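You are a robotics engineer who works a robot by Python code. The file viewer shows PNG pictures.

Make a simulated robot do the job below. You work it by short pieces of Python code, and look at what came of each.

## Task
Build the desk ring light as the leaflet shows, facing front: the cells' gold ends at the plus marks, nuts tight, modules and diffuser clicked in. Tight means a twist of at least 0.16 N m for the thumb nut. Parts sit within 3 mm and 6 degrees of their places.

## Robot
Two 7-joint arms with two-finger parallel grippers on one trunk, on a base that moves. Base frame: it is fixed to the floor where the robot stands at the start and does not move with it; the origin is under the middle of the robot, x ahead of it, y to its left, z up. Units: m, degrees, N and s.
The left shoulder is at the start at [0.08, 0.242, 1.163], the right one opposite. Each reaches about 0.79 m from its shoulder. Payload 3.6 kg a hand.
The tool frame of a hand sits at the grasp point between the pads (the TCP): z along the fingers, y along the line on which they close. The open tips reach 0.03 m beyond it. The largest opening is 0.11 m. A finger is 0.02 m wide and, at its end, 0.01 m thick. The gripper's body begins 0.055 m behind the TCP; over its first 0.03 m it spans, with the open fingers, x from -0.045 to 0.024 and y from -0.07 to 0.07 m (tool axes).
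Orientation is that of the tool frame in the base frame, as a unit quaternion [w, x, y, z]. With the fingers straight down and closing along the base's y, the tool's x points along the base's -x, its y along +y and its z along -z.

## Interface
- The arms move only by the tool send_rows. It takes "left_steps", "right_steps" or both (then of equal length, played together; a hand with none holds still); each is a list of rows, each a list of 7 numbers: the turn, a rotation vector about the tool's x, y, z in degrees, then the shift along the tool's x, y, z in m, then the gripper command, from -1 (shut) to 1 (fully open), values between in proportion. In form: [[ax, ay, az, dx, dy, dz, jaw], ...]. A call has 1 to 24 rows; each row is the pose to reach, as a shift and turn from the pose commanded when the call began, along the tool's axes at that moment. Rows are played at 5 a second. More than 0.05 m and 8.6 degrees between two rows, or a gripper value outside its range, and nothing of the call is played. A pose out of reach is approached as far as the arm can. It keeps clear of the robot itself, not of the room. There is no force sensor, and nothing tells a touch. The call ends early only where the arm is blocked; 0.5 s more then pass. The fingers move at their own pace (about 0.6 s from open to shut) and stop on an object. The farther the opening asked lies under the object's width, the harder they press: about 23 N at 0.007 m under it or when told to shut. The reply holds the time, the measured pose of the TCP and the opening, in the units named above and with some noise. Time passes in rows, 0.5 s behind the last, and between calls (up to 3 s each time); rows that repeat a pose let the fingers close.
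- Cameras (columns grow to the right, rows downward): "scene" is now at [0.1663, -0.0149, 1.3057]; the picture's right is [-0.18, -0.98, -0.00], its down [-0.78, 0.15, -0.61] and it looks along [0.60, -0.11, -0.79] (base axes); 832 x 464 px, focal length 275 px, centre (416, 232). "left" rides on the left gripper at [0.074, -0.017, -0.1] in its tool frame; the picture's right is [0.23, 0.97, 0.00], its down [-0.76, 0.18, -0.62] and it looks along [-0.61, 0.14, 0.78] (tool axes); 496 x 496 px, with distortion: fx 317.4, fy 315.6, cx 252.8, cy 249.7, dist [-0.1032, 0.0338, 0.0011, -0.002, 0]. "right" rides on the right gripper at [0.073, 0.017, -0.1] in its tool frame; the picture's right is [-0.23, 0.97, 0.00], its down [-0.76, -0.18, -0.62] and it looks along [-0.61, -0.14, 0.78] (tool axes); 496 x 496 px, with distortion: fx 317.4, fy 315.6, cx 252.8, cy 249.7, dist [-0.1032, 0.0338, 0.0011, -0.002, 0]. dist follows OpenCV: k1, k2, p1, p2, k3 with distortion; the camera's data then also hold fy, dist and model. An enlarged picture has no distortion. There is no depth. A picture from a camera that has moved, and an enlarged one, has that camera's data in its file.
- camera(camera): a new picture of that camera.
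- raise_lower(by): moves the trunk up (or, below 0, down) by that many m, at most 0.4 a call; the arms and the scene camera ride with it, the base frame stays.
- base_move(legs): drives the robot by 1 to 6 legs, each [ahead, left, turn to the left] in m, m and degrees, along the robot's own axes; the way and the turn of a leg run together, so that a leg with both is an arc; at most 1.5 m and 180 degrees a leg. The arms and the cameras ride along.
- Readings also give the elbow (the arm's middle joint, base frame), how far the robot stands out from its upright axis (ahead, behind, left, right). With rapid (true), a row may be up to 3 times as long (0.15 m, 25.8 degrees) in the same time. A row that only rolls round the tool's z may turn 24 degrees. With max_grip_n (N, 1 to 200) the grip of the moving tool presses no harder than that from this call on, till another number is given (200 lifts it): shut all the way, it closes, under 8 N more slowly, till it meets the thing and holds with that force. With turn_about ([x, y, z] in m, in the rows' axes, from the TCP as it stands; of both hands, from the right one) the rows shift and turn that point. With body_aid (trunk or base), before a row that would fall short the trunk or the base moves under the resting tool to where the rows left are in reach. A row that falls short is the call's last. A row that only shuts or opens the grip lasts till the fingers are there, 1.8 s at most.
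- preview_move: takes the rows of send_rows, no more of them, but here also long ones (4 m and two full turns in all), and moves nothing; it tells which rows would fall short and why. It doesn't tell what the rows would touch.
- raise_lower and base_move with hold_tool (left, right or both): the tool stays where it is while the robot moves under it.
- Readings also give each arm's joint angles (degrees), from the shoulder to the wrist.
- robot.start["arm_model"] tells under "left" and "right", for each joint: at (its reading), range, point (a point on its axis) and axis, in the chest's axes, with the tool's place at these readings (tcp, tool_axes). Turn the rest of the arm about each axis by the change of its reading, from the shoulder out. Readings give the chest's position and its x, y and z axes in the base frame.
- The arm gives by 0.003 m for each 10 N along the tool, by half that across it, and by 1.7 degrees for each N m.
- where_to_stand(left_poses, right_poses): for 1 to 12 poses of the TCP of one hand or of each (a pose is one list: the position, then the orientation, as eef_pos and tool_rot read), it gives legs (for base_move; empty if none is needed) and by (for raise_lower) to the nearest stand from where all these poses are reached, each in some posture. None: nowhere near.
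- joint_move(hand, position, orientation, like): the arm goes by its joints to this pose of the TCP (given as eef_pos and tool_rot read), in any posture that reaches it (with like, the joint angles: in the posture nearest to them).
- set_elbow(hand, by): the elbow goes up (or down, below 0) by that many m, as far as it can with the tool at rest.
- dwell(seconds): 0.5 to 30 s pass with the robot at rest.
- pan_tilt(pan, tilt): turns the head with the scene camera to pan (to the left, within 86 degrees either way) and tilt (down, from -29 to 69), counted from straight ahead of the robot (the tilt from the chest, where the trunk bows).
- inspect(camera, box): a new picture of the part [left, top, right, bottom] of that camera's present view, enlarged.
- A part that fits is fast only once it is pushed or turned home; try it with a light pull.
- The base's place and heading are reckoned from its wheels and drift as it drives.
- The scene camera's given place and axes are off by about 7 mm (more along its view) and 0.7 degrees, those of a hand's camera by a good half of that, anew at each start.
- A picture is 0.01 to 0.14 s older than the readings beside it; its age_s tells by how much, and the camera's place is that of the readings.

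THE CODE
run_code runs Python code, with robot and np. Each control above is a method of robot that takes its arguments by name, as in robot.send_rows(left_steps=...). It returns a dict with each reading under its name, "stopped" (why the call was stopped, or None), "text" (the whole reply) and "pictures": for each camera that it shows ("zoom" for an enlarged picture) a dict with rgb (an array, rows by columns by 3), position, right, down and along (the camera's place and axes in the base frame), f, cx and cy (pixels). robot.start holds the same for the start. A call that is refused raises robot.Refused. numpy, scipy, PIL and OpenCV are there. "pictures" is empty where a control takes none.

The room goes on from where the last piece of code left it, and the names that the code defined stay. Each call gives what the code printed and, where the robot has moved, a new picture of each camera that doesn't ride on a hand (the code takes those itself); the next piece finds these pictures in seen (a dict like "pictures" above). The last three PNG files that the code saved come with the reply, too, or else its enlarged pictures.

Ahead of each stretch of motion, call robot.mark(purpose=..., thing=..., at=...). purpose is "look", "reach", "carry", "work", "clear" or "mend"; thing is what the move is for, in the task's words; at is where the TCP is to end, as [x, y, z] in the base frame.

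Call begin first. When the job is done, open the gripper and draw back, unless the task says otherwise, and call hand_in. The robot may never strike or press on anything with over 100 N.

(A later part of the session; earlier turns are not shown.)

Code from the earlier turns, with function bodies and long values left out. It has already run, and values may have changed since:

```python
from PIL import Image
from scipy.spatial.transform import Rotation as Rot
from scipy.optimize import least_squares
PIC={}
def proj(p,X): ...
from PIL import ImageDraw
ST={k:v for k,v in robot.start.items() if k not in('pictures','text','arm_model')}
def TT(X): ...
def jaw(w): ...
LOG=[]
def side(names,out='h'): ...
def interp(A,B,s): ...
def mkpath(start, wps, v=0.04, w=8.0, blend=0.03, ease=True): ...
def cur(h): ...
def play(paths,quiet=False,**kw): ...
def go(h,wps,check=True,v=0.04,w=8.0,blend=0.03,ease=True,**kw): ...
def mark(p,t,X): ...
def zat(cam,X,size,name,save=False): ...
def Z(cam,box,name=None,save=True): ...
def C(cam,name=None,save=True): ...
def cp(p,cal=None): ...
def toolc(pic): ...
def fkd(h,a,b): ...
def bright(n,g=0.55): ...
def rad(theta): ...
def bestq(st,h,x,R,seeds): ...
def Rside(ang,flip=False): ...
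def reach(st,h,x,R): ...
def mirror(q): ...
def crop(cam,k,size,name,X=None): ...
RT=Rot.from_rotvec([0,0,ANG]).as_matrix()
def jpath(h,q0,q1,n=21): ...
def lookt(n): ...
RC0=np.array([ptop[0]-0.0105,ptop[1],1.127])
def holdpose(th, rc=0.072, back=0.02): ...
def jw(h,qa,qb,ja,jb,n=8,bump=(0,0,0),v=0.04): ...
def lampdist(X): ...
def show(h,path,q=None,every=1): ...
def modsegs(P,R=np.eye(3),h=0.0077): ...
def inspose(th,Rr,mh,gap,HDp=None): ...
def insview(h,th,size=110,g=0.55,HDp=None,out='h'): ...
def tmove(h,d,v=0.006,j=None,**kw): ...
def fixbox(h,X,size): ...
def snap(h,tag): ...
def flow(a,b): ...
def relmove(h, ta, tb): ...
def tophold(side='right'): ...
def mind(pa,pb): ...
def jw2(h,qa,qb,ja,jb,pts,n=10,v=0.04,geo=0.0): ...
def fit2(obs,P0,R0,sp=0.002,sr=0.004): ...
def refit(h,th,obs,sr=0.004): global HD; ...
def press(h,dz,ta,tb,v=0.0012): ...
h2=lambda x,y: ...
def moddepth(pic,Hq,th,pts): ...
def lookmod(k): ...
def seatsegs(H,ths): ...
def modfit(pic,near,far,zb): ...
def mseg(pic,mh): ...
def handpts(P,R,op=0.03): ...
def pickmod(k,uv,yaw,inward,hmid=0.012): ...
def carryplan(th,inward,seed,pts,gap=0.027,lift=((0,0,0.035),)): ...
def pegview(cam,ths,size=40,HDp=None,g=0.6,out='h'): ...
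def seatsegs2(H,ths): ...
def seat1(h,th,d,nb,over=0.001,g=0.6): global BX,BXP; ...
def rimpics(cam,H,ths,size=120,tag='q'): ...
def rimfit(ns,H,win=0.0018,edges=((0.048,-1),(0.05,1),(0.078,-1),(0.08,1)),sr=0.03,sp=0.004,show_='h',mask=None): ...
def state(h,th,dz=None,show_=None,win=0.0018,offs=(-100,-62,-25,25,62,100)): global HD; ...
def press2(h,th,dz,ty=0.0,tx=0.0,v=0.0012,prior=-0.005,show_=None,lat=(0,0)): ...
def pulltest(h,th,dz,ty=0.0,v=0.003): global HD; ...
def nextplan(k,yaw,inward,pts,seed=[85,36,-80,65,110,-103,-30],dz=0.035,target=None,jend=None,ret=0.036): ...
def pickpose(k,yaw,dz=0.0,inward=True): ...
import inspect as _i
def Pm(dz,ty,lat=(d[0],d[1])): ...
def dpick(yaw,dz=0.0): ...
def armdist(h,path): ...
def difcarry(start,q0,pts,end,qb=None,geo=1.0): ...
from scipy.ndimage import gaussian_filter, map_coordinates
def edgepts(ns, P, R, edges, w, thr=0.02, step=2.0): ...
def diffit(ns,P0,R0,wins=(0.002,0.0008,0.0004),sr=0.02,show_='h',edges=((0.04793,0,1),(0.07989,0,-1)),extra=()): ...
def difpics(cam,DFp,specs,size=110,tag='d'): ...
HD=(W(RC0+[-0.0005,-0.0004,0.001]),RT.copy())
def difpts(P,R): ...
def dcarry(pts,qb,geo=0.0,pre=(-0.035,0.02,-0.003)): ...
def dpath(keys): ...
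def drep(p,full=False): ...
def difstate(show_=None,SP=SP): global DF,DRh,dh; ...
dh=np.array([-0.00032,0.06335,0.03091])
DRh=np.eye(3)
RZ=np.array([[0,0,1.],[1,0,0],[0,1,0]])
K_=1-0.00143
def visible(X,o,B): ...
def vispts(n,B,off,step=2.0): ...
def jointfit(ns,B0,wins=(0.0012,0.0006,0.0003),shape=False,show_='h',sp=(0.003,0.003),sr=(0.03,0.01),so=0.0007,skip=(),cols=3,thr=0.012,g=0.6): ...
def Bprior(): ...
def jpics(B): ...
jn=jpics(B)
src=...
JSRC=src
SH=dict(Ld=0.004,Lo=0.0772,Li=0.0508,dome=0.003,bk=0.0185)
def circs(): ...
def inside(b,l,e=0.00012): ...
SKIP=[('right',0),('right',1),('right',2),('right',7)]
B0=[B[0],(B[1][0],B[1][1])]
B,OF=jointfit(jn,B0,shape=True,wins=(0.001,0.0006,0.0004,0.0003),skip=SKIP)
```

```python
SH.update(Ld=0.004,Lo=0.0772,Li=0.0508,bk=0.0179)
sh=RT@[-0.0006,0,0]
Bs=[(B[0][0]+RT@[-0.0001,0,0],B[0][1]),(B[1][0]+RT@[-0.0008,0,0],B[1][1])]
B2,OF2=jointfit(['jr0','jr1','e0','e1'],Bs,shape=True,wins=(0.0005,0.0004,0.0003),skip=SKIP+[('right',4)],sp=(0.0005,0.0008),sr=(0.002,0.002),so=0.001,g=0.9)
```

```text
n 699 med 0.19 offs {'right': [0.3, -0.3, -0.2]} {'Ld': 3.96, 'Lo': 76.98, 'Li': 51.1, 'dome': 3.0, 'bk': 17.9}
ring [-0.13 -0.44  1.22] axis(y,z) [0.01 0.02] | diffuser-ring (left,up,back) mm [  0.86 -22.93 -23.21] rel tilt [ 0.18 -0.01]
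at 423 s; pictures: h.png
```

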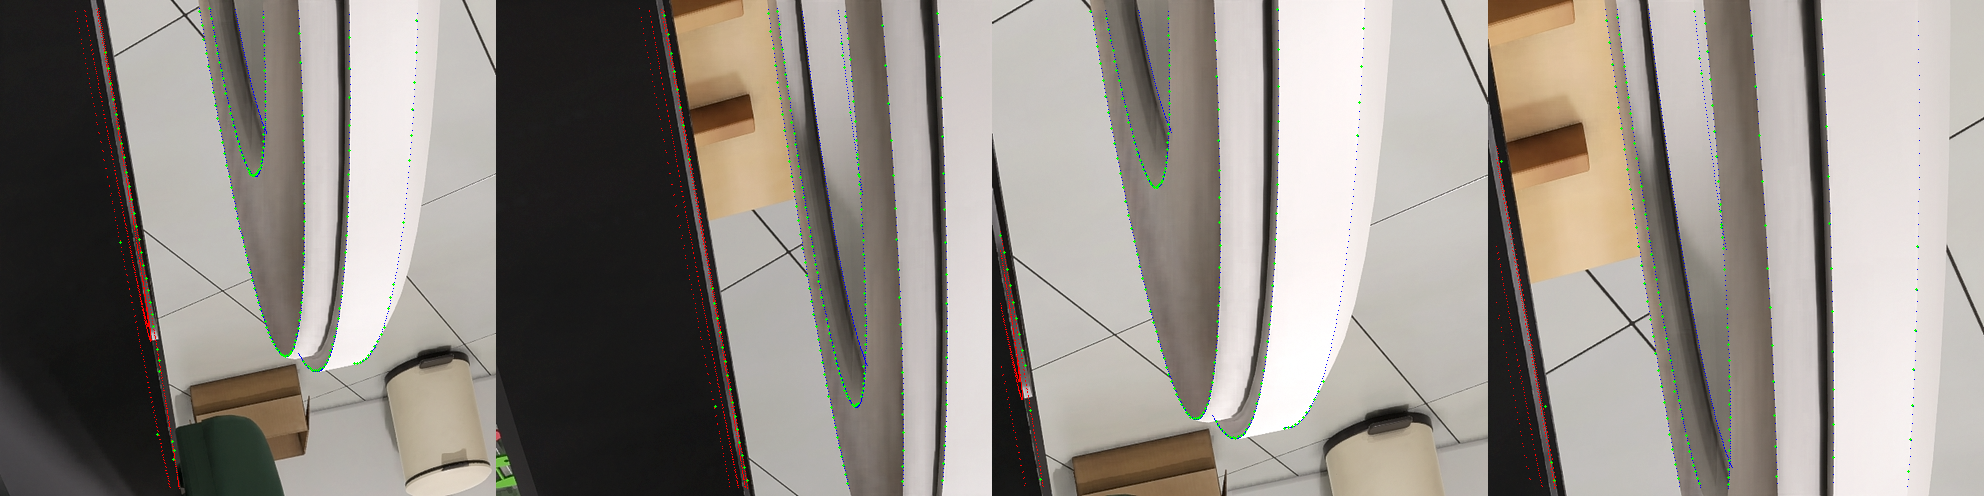

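```python
SH.update(Ld=0.004,Lo=0.077,Li=0.0511,bk=0.0179)
def dtarget(B,OF,gap,lat=(0,0),tilt=(0,0),pic='jl0'):
    # commanded pose of the left hand that puts the flange's back `gap` before the rim, coaxial
    P,R,J=cur('left'); Pd,Rdd=B[1]; Pr,Rr=B[0]
    ax=Rr[:,2]+Rr[:,0]*np.radians(tilt[0])+Rr[:,1]*np.radians(tilt[1]); ax/=np.linalg.norm(ax)
    dR=Rot.from_rotvec(np.cross(Rdd[:,2],ax)).as_matrix(); Pt,Rt=toolc(pic); l=(Pd+OF['left']-Pt)@Rt
    goal=P+R@l+(Pr+Rr@[lat[0],lat[1],-gap]-Pd)
    return goal-dR@R@l,dR@R,J
Pt,Rt=toolc('jl0'); dh=(B[1][0]+OF['left']-Pt)@Rt; DRh=Rt.T@B[1][1]; HD=(B[0][0],B[0][1]@RZ.T); print(dh)
T1=dtarget(B,OF,0.0085,(0,-0.019)); T2=dtarget(B,OF,0.0075)
pl=mkpath(cur('left'),[T1+(0.004,),T2+(0.005,)],blend=0.005)
Pr,Rr,_=cur('right'); pr=[(Pr,Rr,jaw(0.045)),(Pr,Rr,jaw(0.068))]
mark('carry','diffuser',T2[0]); print(len(pl))
play({'left':pl,'right':pr})
B=Bprior(); jn=jpics(B); B,OF=jointfit([n for n in jn if n[1]!='r'],B,wins=(0.0012,0.0006,0.0003))
side(['jr0','jr1'],'h2')
```

```text
[0.0001 0.0634 0.0311]
9
left t 424.7 tcp [-0.0559  0.0125  1.0641] err mm [ 0.1 -0.3  0.5] deg [-0.05 -0.23  0.29] open 0.0317 q [ 122   -8 -127  115   91 -148  109] chest [0.0921, -0.075, 1.166]
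right t 424.7 tcp [-0.0074 -0.0008  1.2221] err mm [-1.7  1.9  0.4] deg [ 0.08 -0.28  0.17] open 0.0677 q [ 108   15  -63   61  152 -107  -11] chest [0.0921, -0.075, 1.166]
n 1384 med 0.49 offs {'left': [0.5, 0.1, 0.0], 'scene': [-0.6, -0.1, -0.0]} 
ring [-0.58  0.77  1.61] axis(y,z) [0.23 0.25] | diffuser-ring (left,up,back) mm [-1.44 -1.21 -7.93] rel tilt [-0.07 -0.35]
at 425 s; pictures: scene, h.png, h2.png
```

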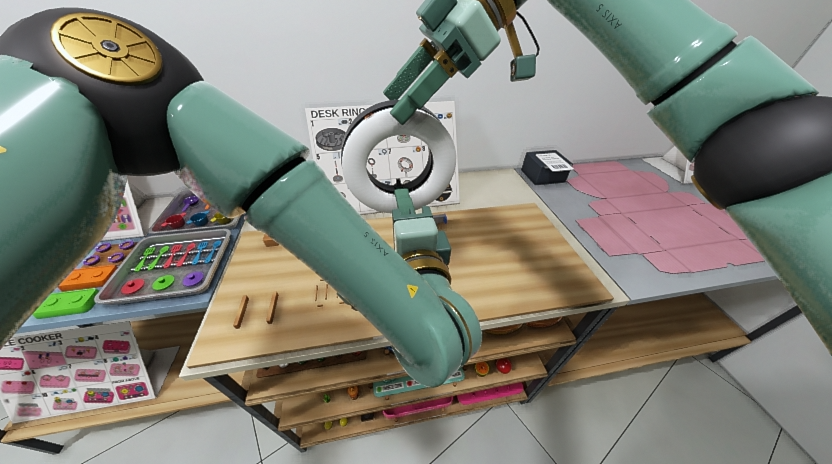

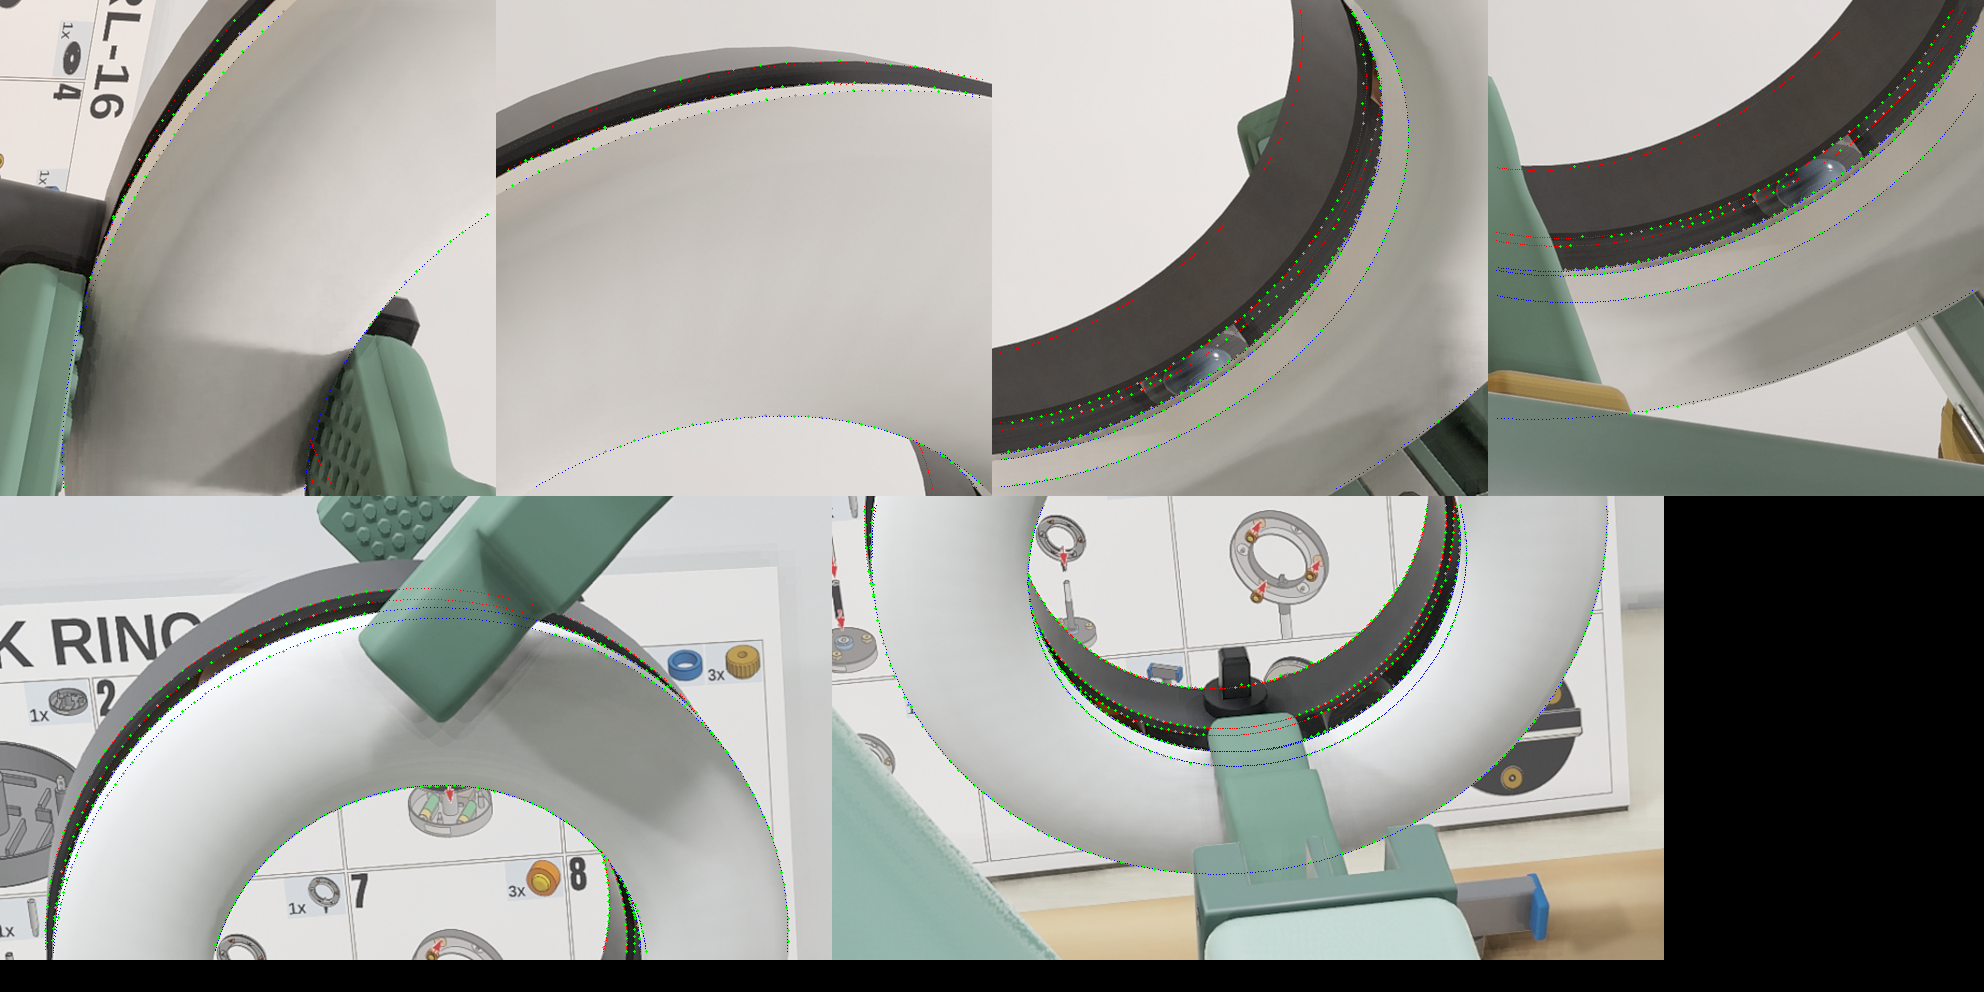

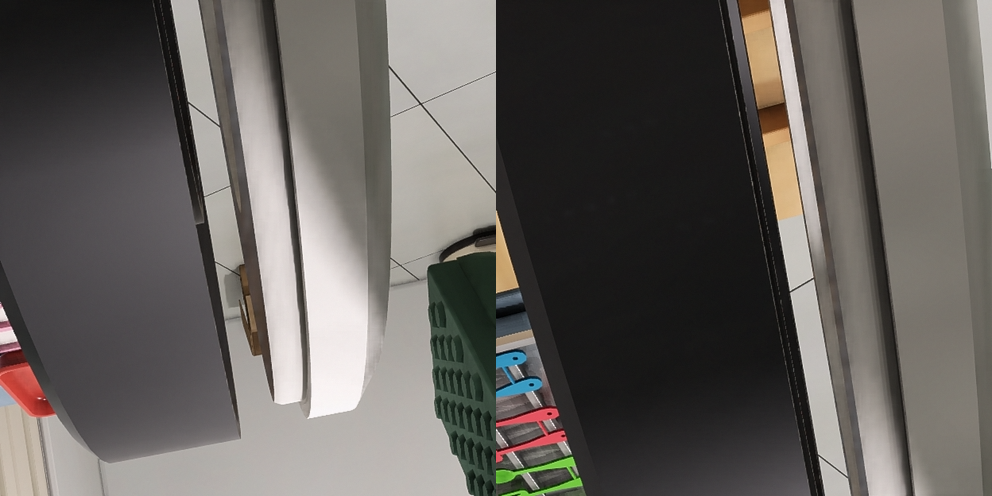

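```python
def circs(): return [(0,0.048,0),(0,0.05,0),(0,0.078,0),(0,0.08,0),(0,0.048,SH['bk']),(1,0.048,-0.006),(1,0.08,-0.006),(1,0.048,0),(1,0.08,0),(1,SH['Lo'],SH['Ld']),(1,SH['Li'],SH['Ld']),(0,0.08,SH['bk'])]
def dstate(B0=None,show_='h',new=True,w0=0.0025,skip2=()):
    global B,OF,jn,dh,DRh,HD
    B0=B0 or Bprior()
    if new: jn=jpics(B0)
    ns=[n for n in jn if n[1]!='r']; sk=[(c,i) for c in('left','scene') for i in(0,1,2,3,9,10)]
    B1,_=jointfit(ns,B0,wins=(w0,0.001),skip=sk,show_=None,thr=0.03)
    B,OF=jointfit(ns,B1,wins=(0.0005,0.0003),show_=show_,skip=skip2)
    Pt,Rt=toolc('jl0'); dh=(B[1][0]+OF['left']-Pt)@Rt; DRh=Rt.T@B[1][1]; HD=(B[0][0],B[0][1]@RZ.T); print('in hand',(dh*1000).round(2),np.degrees(DRh[:2,2]).round(2))
dstate(B,new=False)
```

```text
n 914 med 0.48 offs {'left': [0.9, 0.0, -0.1], 'scene': [-0.8, -0.0, 0.1]} 
ring [0.34 0.72 1.26] axis(y,z) [ 0.16 -0.05] | diffuser-ring (left,up,back) mm [-1.34 -0.75 -9.06] rel tilt [-0.07  0.16]
n 1188 med 0.52 offs {'left': [0.3, 0.1, -0.2], 'scene': [-0.4, -0.1, 0.2]} 
ring [-0.14  0.73  1.12] axis(y,z) [0.1 0. ] | diffuser-ring (left,up,back) mm [-1.32 -0.64 -9.18] rel tilt [-0.16  0.26]
in hand [ 0.21 63.2  29.89] [-0.15  0.21]
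at 425 s; pictures: h.png
```

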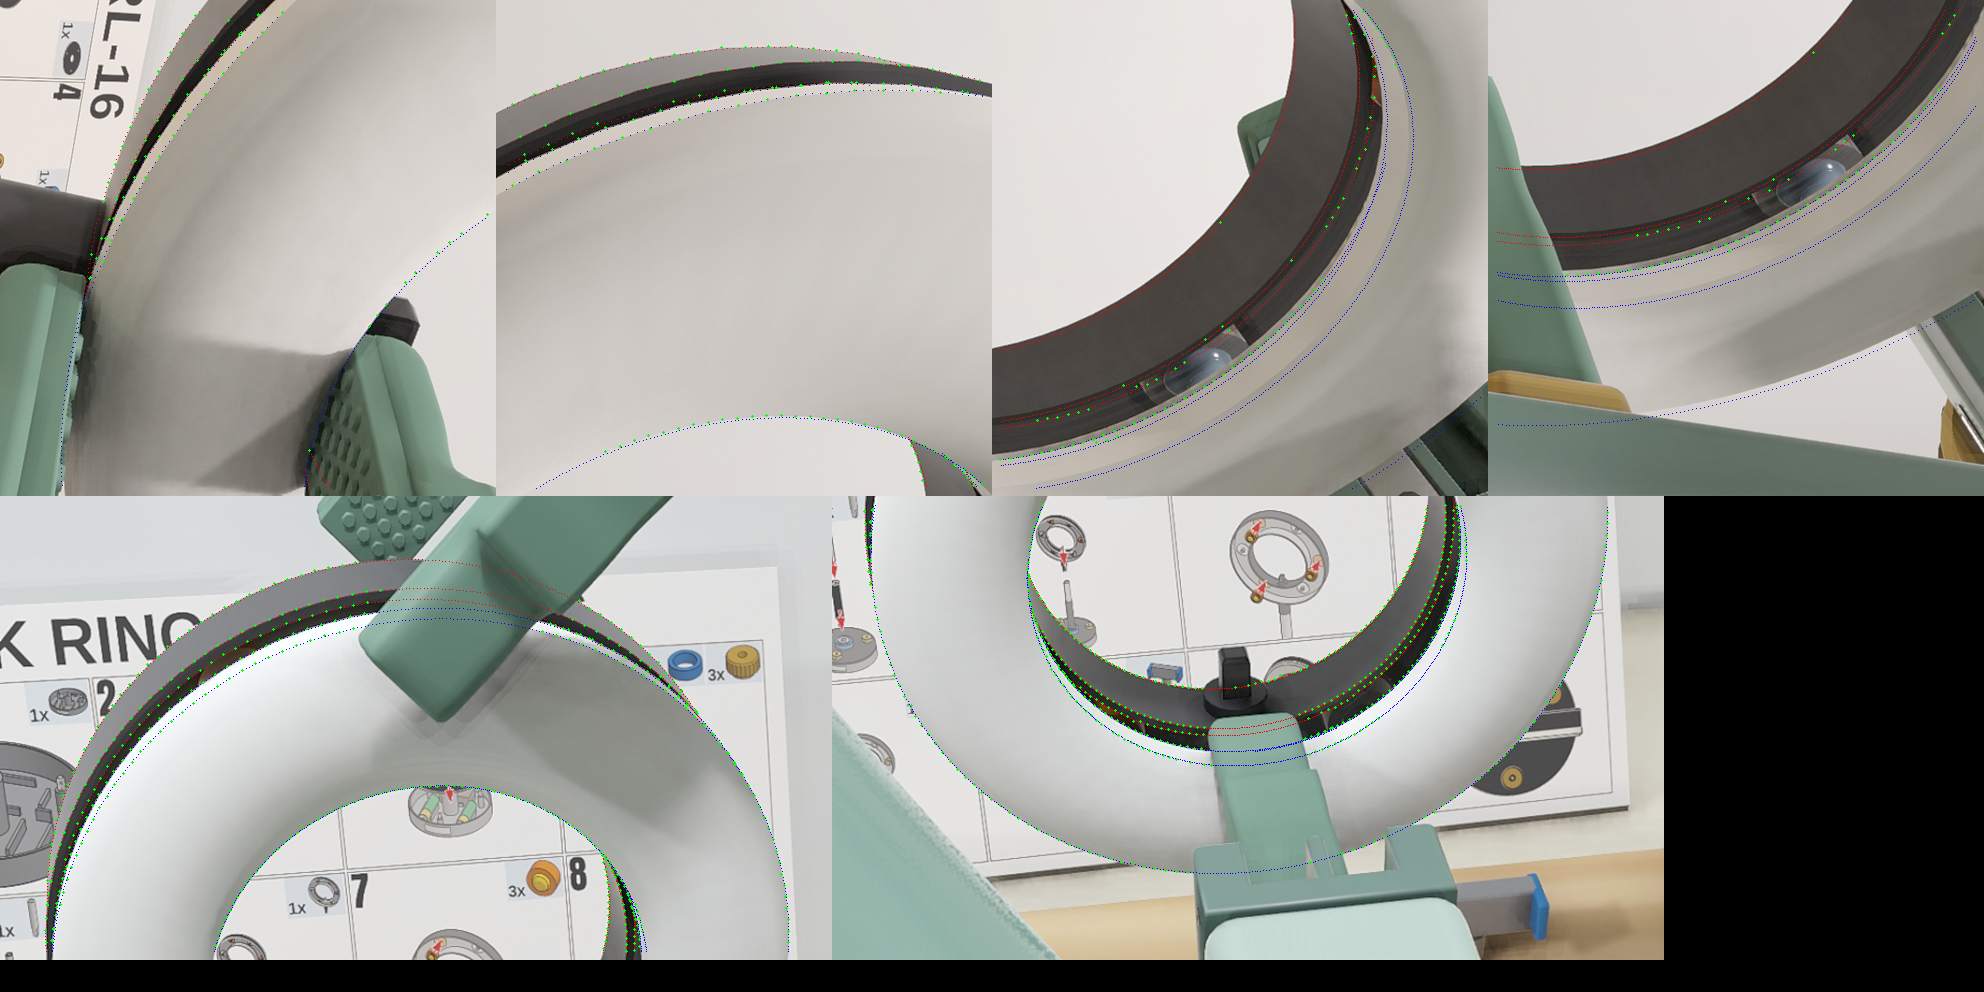

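```python
dh=np.array([0.0001,0.0634,0.0311]); DRh=np.eye(3)
def dstate(ring=None,show_='h',new=True,w0=0.0025,skip2=()):
    global B,OF,jn,dh,DRh,HD
    if new: jn=jpics([ring or Bprior()[0],Bprior()[1]])
    Pt,Rt=toolc('jl0'); B0=[ring or (HD[0],HD[1]@RZ),(Pt+Rt@dh,Rt@DRh)]
    ns=[n for n in jn if n[1]!='r']; sk=[(c,i) for c in('left','scene') for i in range(11) if i!=4]
    B1,O1=jointfit(ns,B0,wins=(w0,0.001),skip=sk,show_=None,thr=0.05)
    B1=[(B1[0][0]+O1['left'],B1[0][1]),B0[1]]
    B2,O2=jointfit([n for n in ns if n[1]=='l'],B1,wins=(0.0005,0.0003),show_=None,skip=skip2,so=1e-5)
    global XOFF; XOFF={'scene':O1['scene']-O1['left']}
    B,OF=jointfit(ns,B2,wins=(0.0004,0.0003),show_=show_,skip=skip2)
    dh=(B[1][0]+OF['left']-Pt)@Rt; DRh=Rt.T@B[1][1]; HD=(B[0][0]+OF['left'],B[0][1]@RZ.T); print('in hand',(dh*1000).round(2),np.degrees(DRh[:2,2]).round(2))
XOFF={}
JSRC2=JSRC.replace("S0=dict(SH); G={}","S0=dict(SH); G={}\n    for i,c in enumerate(cams): x[14+3*i:17+3*i]=XOFF.get(c,np.zeros(3))")
exec(JSRC2)
dstate(new=False)
```

```text
n 260 med 0.25 offs {'left': [0.9, 0.1, -0.1], 'scene': [-0.8, -0.1, 0.1]} 
ring [0.36 0.73 1.25] axis(y,z) [ 0.15 -0.08] | diffuser-ring (left,up,back) mm [-1.35 -0.77 -8.17] rel tilt [-0.06  0.13]
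n 776 med 0.29 offs {'left': [-0.0, 0.0, -0.0]} 
ring [1.28 0.81 1.23] axis(y,z) [ 0.12 -0.09] | diffuser-ring (left,up,back) mm [-1.35 -0.88 -9.29] rel tilt [ 0.08 -0.05]
n 1640 med 0.41 offs {'left': [0.8, 0.1, -0.0], 'scene': [-0.9, -0.1, 0.0]} 
ring [0.45 0.72 1.23] axis(y,z) [ 0.17 -0.05] | diffuser-ring (left,up,back) mm [-1.35 -0.73 -9.05] rel tilt [-0.03  0.1 ]
in hand [ 0.14 63.37 31.13] [0.05 0.01]
at 425 s; pictures: h.png
```

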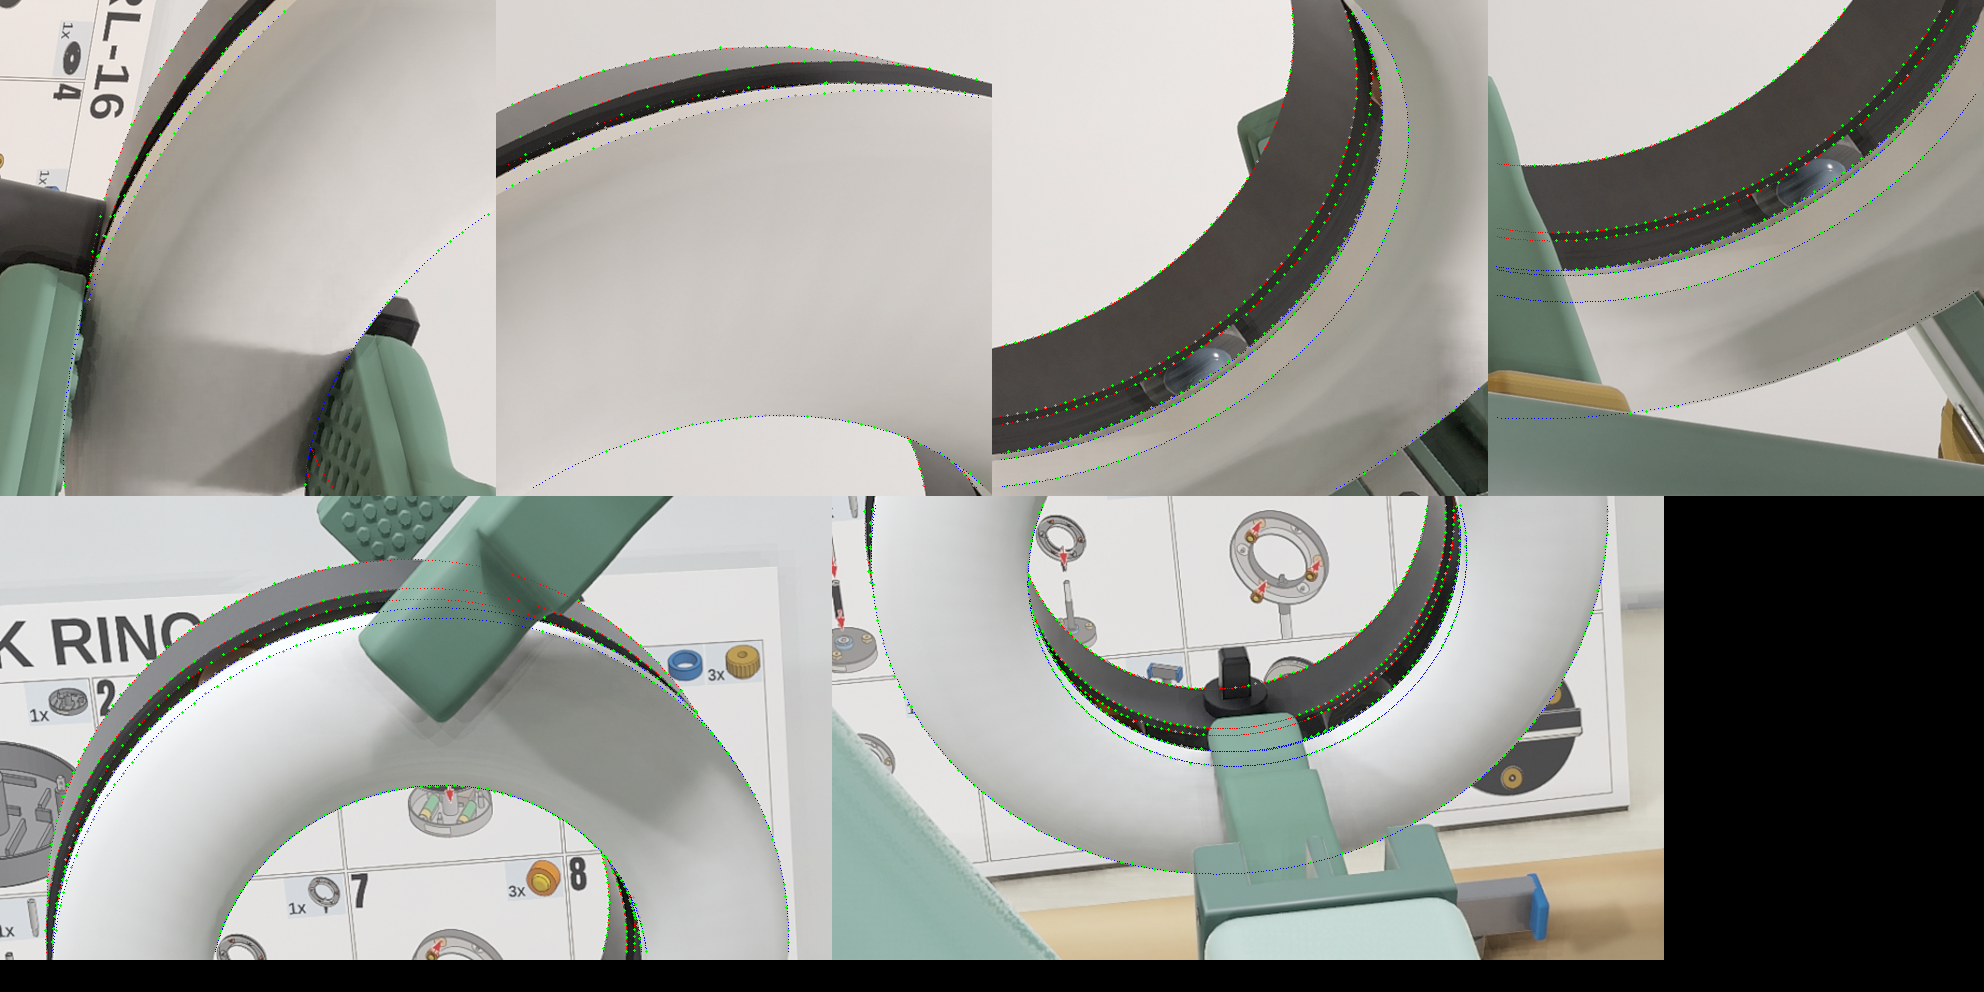

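```python
T1=dtarget(B,OF,0.0055); T2=dtarget(B,OF,0.0012)
mark('carry','diffuser',T2[0])
go('left',[T1+(0.0018,),T2+(0.0014,)],check=False,blend=0.0008)
dstate(); side(['jr0','jr1'],'h2')
```

```text
left t 426.2 tcp [-0.0485  0.0145  1.0642] err mm [-0.2  0.4 -0.2] deg [0.18 0.1  0.33] open 0.0317 q [ 121   -6 -126  114   88 -146  106] chest [0.0922, -0.0749, 1.166]
n 268 med 0.14 offs {'left': [1.0, 0.2, -0.5], 'scene': [-1.0, -0.2, 0.5]} 
ring [1.13 0.93 0.92] axis(y,z) [ 0.17 -0.35] | diffuser-ring (left,up,back) mm [ 0.23 -0.94 -0.24] rel tilt [ 0.03 -0.05]
n 570 med 0.25 offs {'left': [-0.0, -0.0, -0.0]} 
ring [2.08 1.14 0.4 ] axis(y,z) [ 0.23 -0.36] | diffuser-ring (left,up,back) mm [ 0.04 -0.48 -1.32] rel tilt [ 0.05 -0.2 ]
n 1311 med 0.27 offs {'left': [1.0, 0.2, -0.5], 'scene': [-1.1, -0.2, 0.5]} 
ring [1.16 0.93 0.87] axis(y,z) [ 0.22 -0.3 ] | diffuser-ring (left,up,back) mm [ 0.04 -0.43 -1.24] rel tilt [ 0.04 -0.12]
in hand [ 0.14 63.38 31.14] [ 0.11 -0.03]
at 426 s; pictures: scene, h.png, h2.png
```

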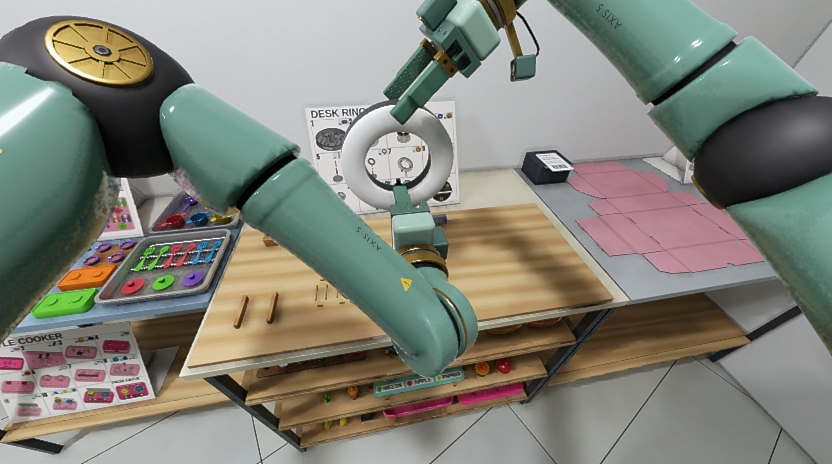

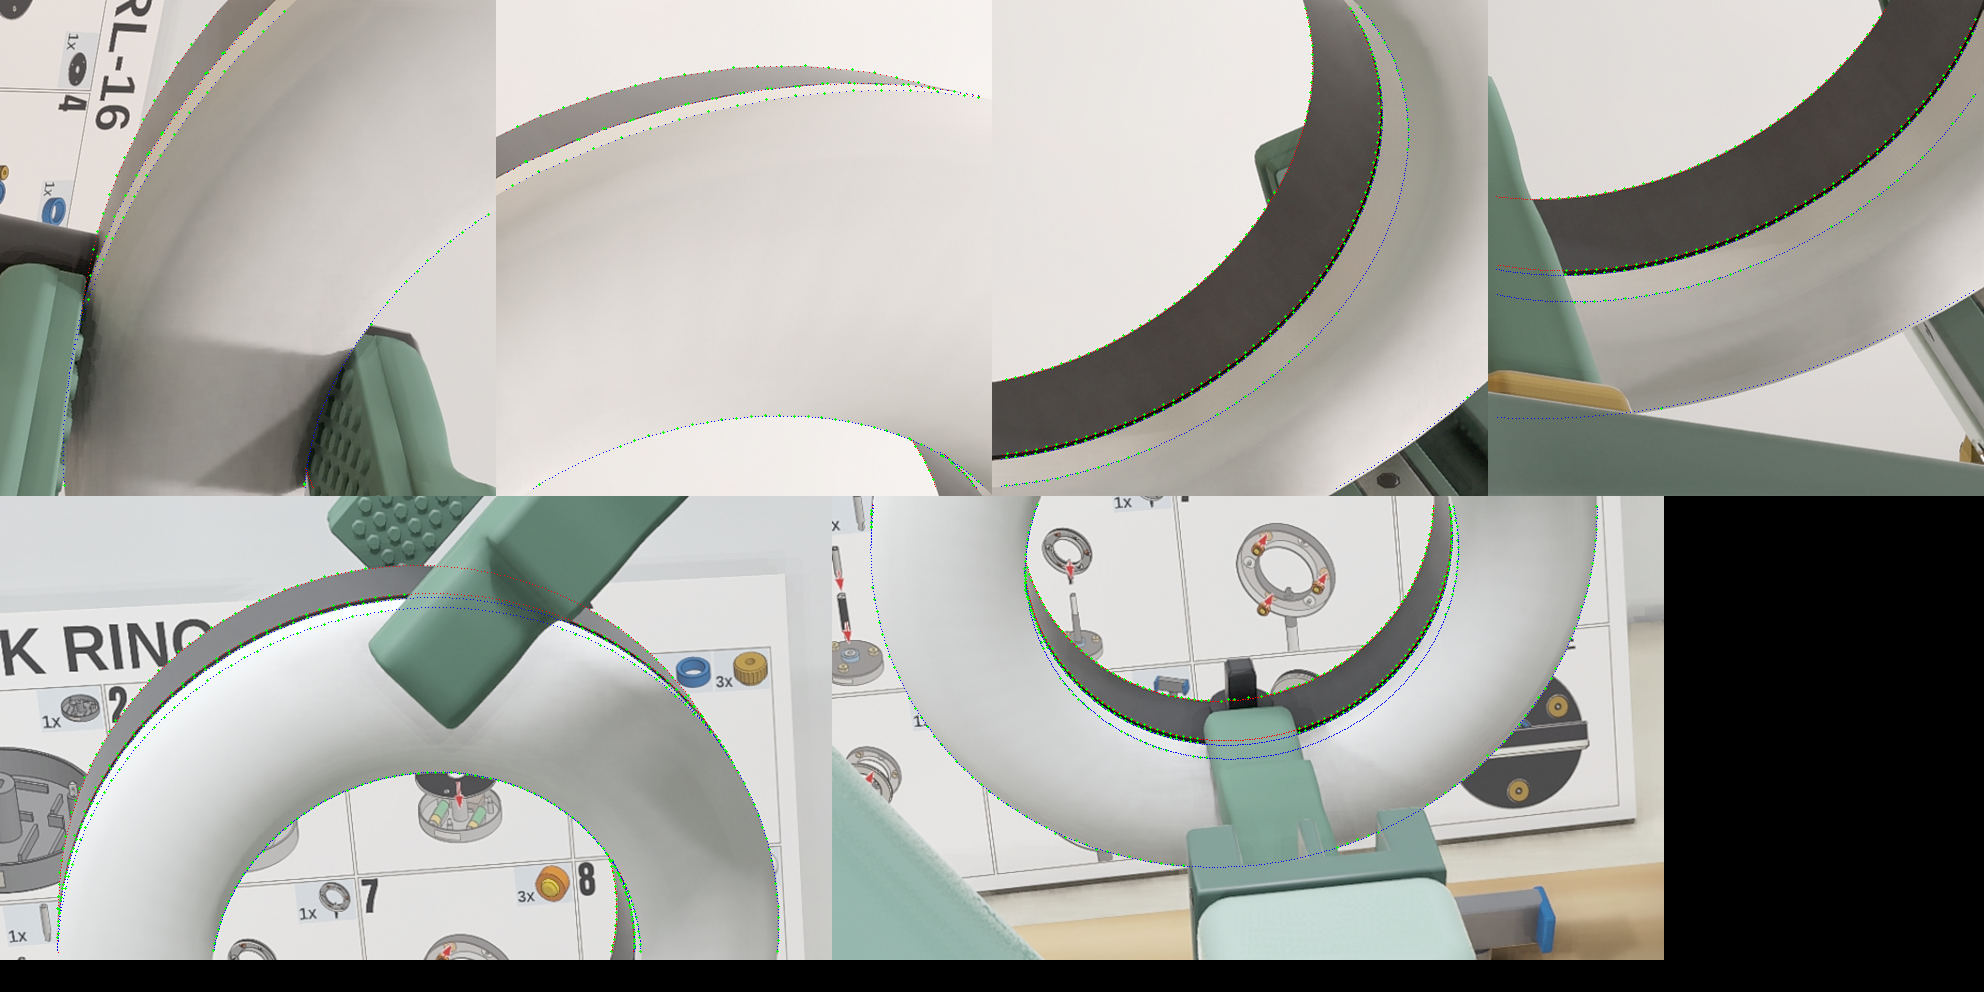

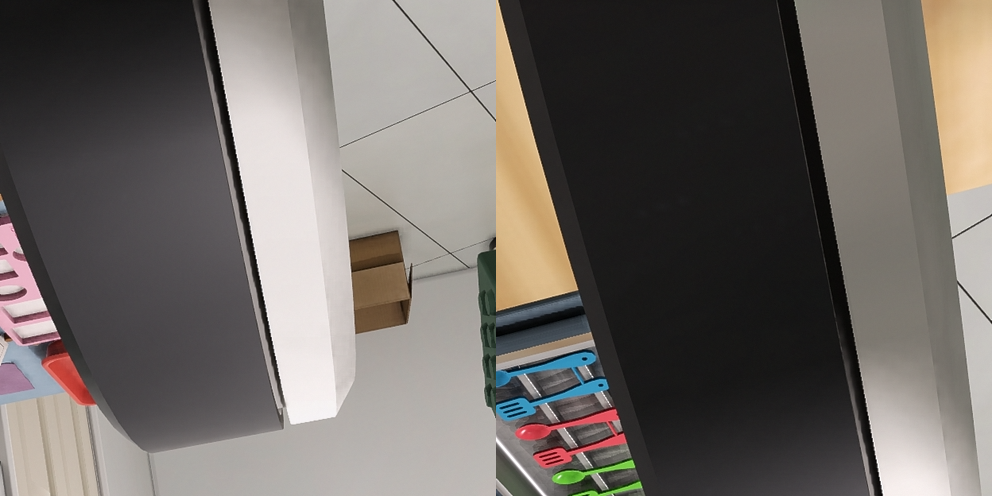

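```python
Pr,Rr,_=cur('right'); P2=Pr+RT@[-0.0040,0,-0.006]+Rr[:,2]*0.006
P1=Pr+RT@[-0.003,0,-0.004]+Rr[:,2]*0.004
mark('work','diffuser',P2)
T2=dtarget(B,OF,0.0,(0,-0.0001)); Pl,Rl,_=cur('left')
pr=[(Pr+0.5*(P1-Pr),Rr,jaw(0.058)),(P1,Rr,jaw(0.05)),(P2,Rr,jaw(0.044)),(P2,Rr,jaw(0.038)),(P2,Rr,-1.0),(P2,Rr,-1.0),(P2,Rr,-1.0)]
pl=[(Pl,Rl,-1.0)]*4+[interp((Pl,Rl,-1.0),T2,0.5),T2,T2]
play({'right':pr,'left':pl})
dstate(); side(['jr0','jr1'],'h2')
```

```text
right t 428.0 tcp [-0.0105  0.0031  1.2116] err mm [-0.9  1.6  0.1] deg [ 0.14 -0.13  0.06] open 0.0285 q [ 107   16  -63   64  151 -106  -10] chest [0.0921, -0.075, 1.166]
left t 428.0 tcp [-0.0469  0.014   1.066 ] err mm [ 0.  -0.   1.4] deg [0.13 0.16 0.19] open 0.0318 q [ 121   -6 -126  114   88 -146  105] chest [0.0921, -0.075, 1.166]
n 278 med 0.09 offs {'left': [0.7, 0.2, 0.1], 'scene': [-0.8, -0.3, -0.0]} 
ring [0.34 0.56 1.19] axis(y,z) [ 0.07 -0.04] | diffuser-ring (left,up,back) mm [0.23 0.08 1.06] rel tilt [ 0.05 -0.33]
n 594 med 0.23 offs {'left': [-0.0, 0.0, -0.0]} 
ring [1.07 0.8  1.27] axis(y,z) [ 0.07 -0.04] | diffuser-ring (left,up,back) mm [ 0.04 -0.05 -0.19] rel tilt [ 0.02 -0.19]
n 1350 med 0.27 offs {'left': [0.7, 0.2, 0.1], 'scene': [-0.8, -0.3, -0.1]} 
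ring [0.42 0.56 1.21] axis(y,z) [ 0.02 -0.04] | diffuser-ring (left,up,back) mm [-0.01 -0.   -0.04] rel tilt [ 0.   -0.02]
in hand [ 0.14 63.4  30.81] [0.02 0.27]
at 430 s; pictures: scene, h.png, h2.png
```

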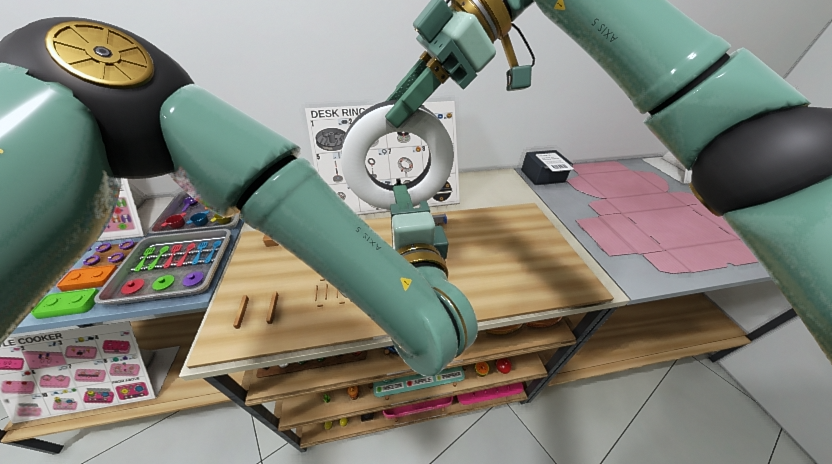

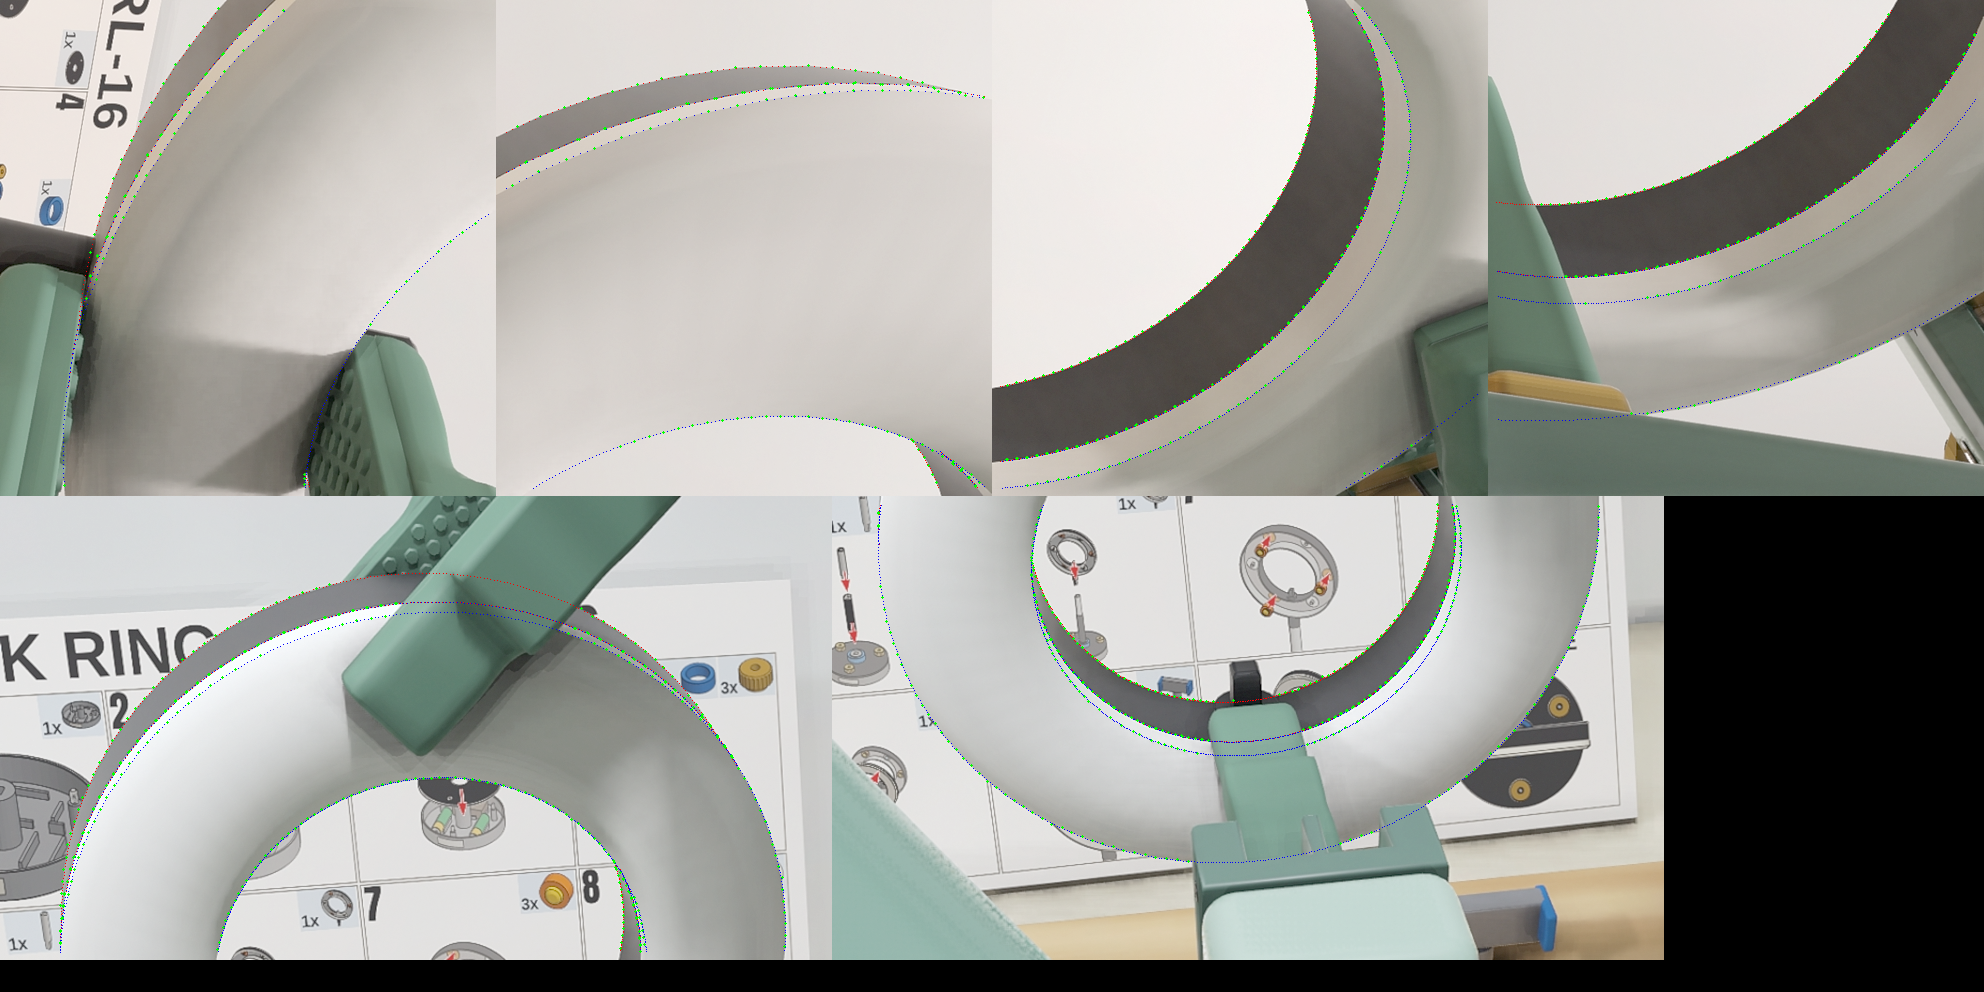

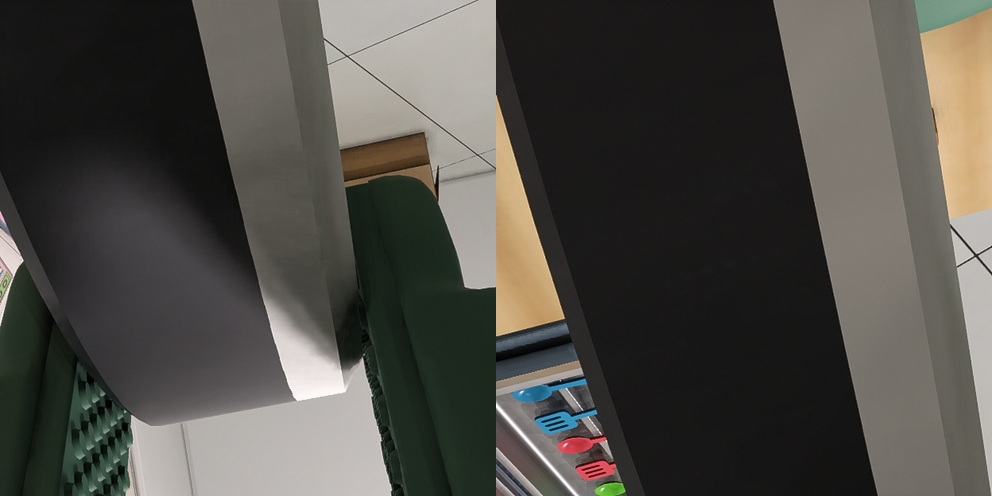

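```python
P,R,J=cur('left'); mark('work','diffuser',P)
tmove('left',[0,0,0.0055],v=0.0015)
print('hand',fkd('left',LOG[-2],LOG[-1]).round(2),'holder',fkd('right',LOG[-2],LOG[-1]).round(2),ST['right_opening'])
Bp=Bprior(); dstate(ring=Bp[1],show_=None); side(['jl2','jr1','js1'],'h2')
```

```text
left t 431.0 tcp [-0.043   0.0144  1.0656] err mm [-1.6  0.3  1. ] deg [0.21 0.   0.01] open 0.0318 q [ 120   -5 -126  114   86 -145  104] chest [0.0919, -0.0749, 1.166]
hand [ 3.58 -0.22 -0.28] holder [ 1.67 -0.06  0.94] 0.0285
n 274 med 0.12 offs {'left': [0.6, 0.4, -0.1], 'scene': [-0.7, -0.4, 0.2]} 
ring [3.01 0.61 1.47] axis(y,z) [-0.16  0.91] | diffuser-ring (left,up,back) mm [ 0.46 -0.19  1.68] rel tilt [ 0.06 -0.8 ]
n 449 med 0.23 offs {'left': [-0.0, 0.0, -0.0]} 
ring [3.62 1.02 1.34] axis(y,z) [-0.18  0.88] | diffuser-ring (left,up,back) mm [ 0.04 -0.05 -0.15] rel tilt [ 0.04 -0.23]
n 1350 med 0.27 offs {'left': [0.6, 0.4, -0.1], 'scene': [-0.6, -0.5, 0.1]} 
ring [3.08 0.62 1.45] axis(y,z) [-0.19  0.88] | diffuser-ring (left,up,back) mm [-0.01 -0.   -0.03] rel tilt [ 0.01 -0.01]
in hand [ 0.1  63.44 29.72] [-0.05  1.02]
at 433 s; pictures: scene, h2.png
```

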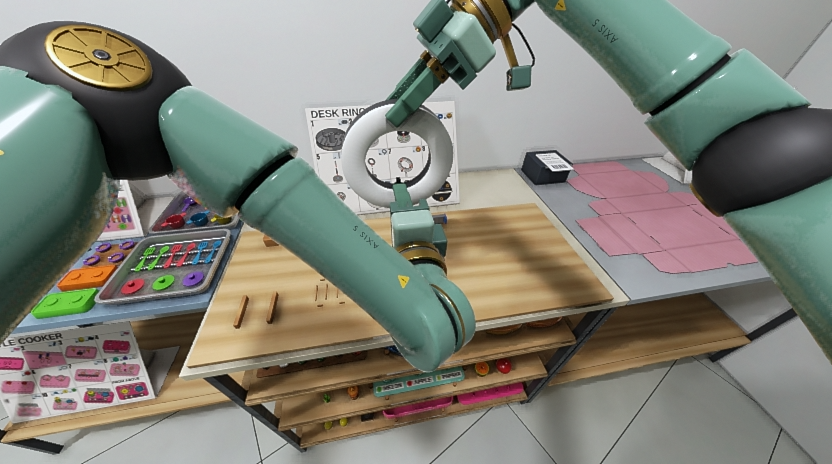

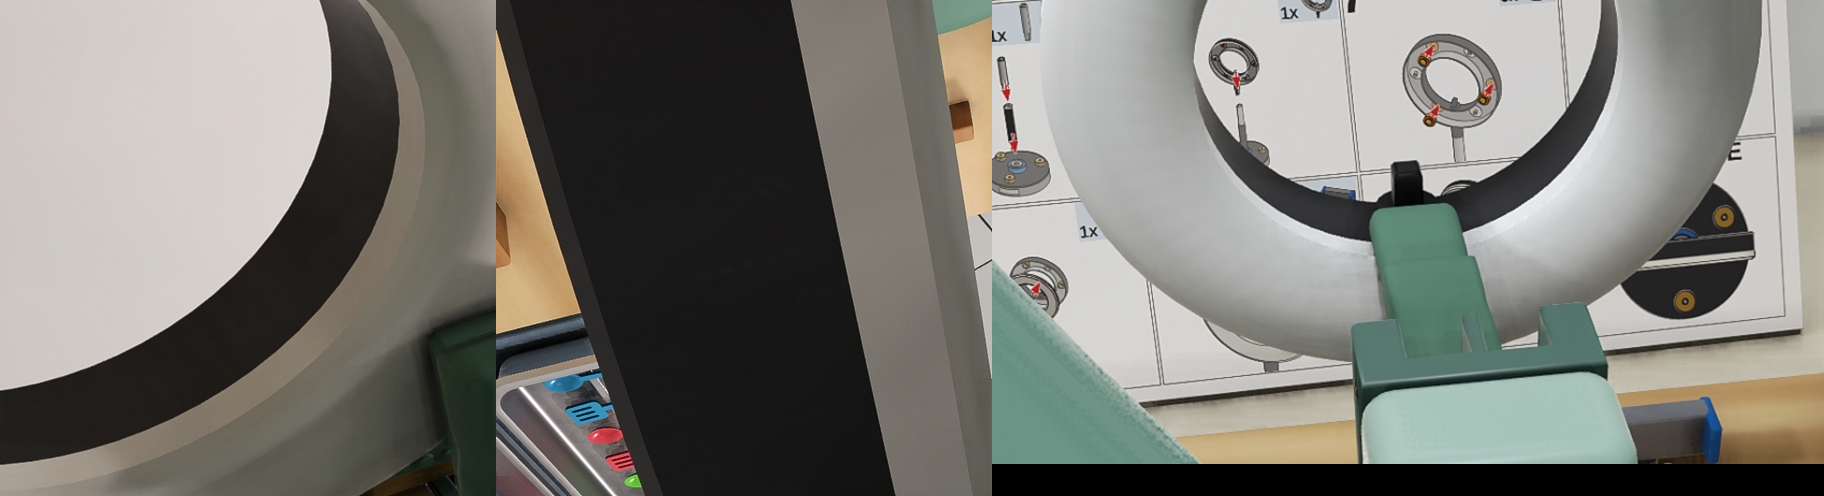

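```python
P,R,J=cur('left'); Pr,Rr,_=cur('right'); mark('work','diffuser',P+R@[0,0,-0.008])
zs=[-0.0015,-0.0035,-0.005,-0.0055,-0.0055,-0.0055,-0.0065,-0.0075,-0.0083]
pl=[(P+R@[0,0,z],R,J) for z in zs]; pr=[(Pr,Rr,-1.0)]*5+[(Pr,Rr,jaw(0.048))]
play({'left':pl,'right':pr})
print('hand',fkd('left',LOG[-2],LOG[-1]).round(2))
dh=np.array([0.0001,0.0634,0.0311]); DRh=np.eye(3)
Bp=Bprior(); dstate(ring=Bp[1],show_='h'); side(['jr0','jr1'],'h2')
```

```text
left t 435.0 tcp [-0.0505  0.0145  1.0657] err mm [-0.8  0.4  1.1] deg [ 0.1  -0.01  0.12] open 0.0318 q [ 121   -6 -126  115   89 -147  107] chest [0.0922, -0.0751, 1.166]
right t 435.0 tcp [-0.0118  0.0021  1.2121] err mm [-2.2  0.6  0.6] deg [ 0.17 -0.16  0.12] open 0.0475 q [ 106   16  -63   64  150 -105  -10] chest [0.0922, -0.0751, 1.166]
hand [-6.76  1.02  0.84]
n 262 med 0.22 offs {'left': [0.5, -0.1, -0.1], 'scene': [-0.6, 0.1, 0.1]} 
ring [-3.78  1.2   1.63] axis(y,z) [-0.01  0.79] | diffuser-ring (left,up,back) mm [-0.13 -0.09  2.  ] rel tilt [-0.   -0.93]
n 382 med 0.22 offs {'left': [-0.0, 0.0, -0.0]} 
ring [-3.24  1.08  1.58] axis(y,z) [-0.03  0.78] | diffuser-ring (left,up,back) mm [ 0.08 -0.09  0.42] rel tilt [ 0.44 -0.46]
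n 1307 med 0.27 offs {'left': [0.5, -0.1, -0.0], 'scene': [-0.6, 0.1, 0.0]} 
ring [-3.73  1.2   1.62] axis(y,z) [-0.03  0.78] | diffuser-ring (left,up,back) mm [ 0.   -0.01 -0.02] rel tilt [0.01 0.04]
in hand [ 0.12 63.41 29.62] [-0.01  0.95]
at 435 s; pictures: scene, h.png, h2.png
```

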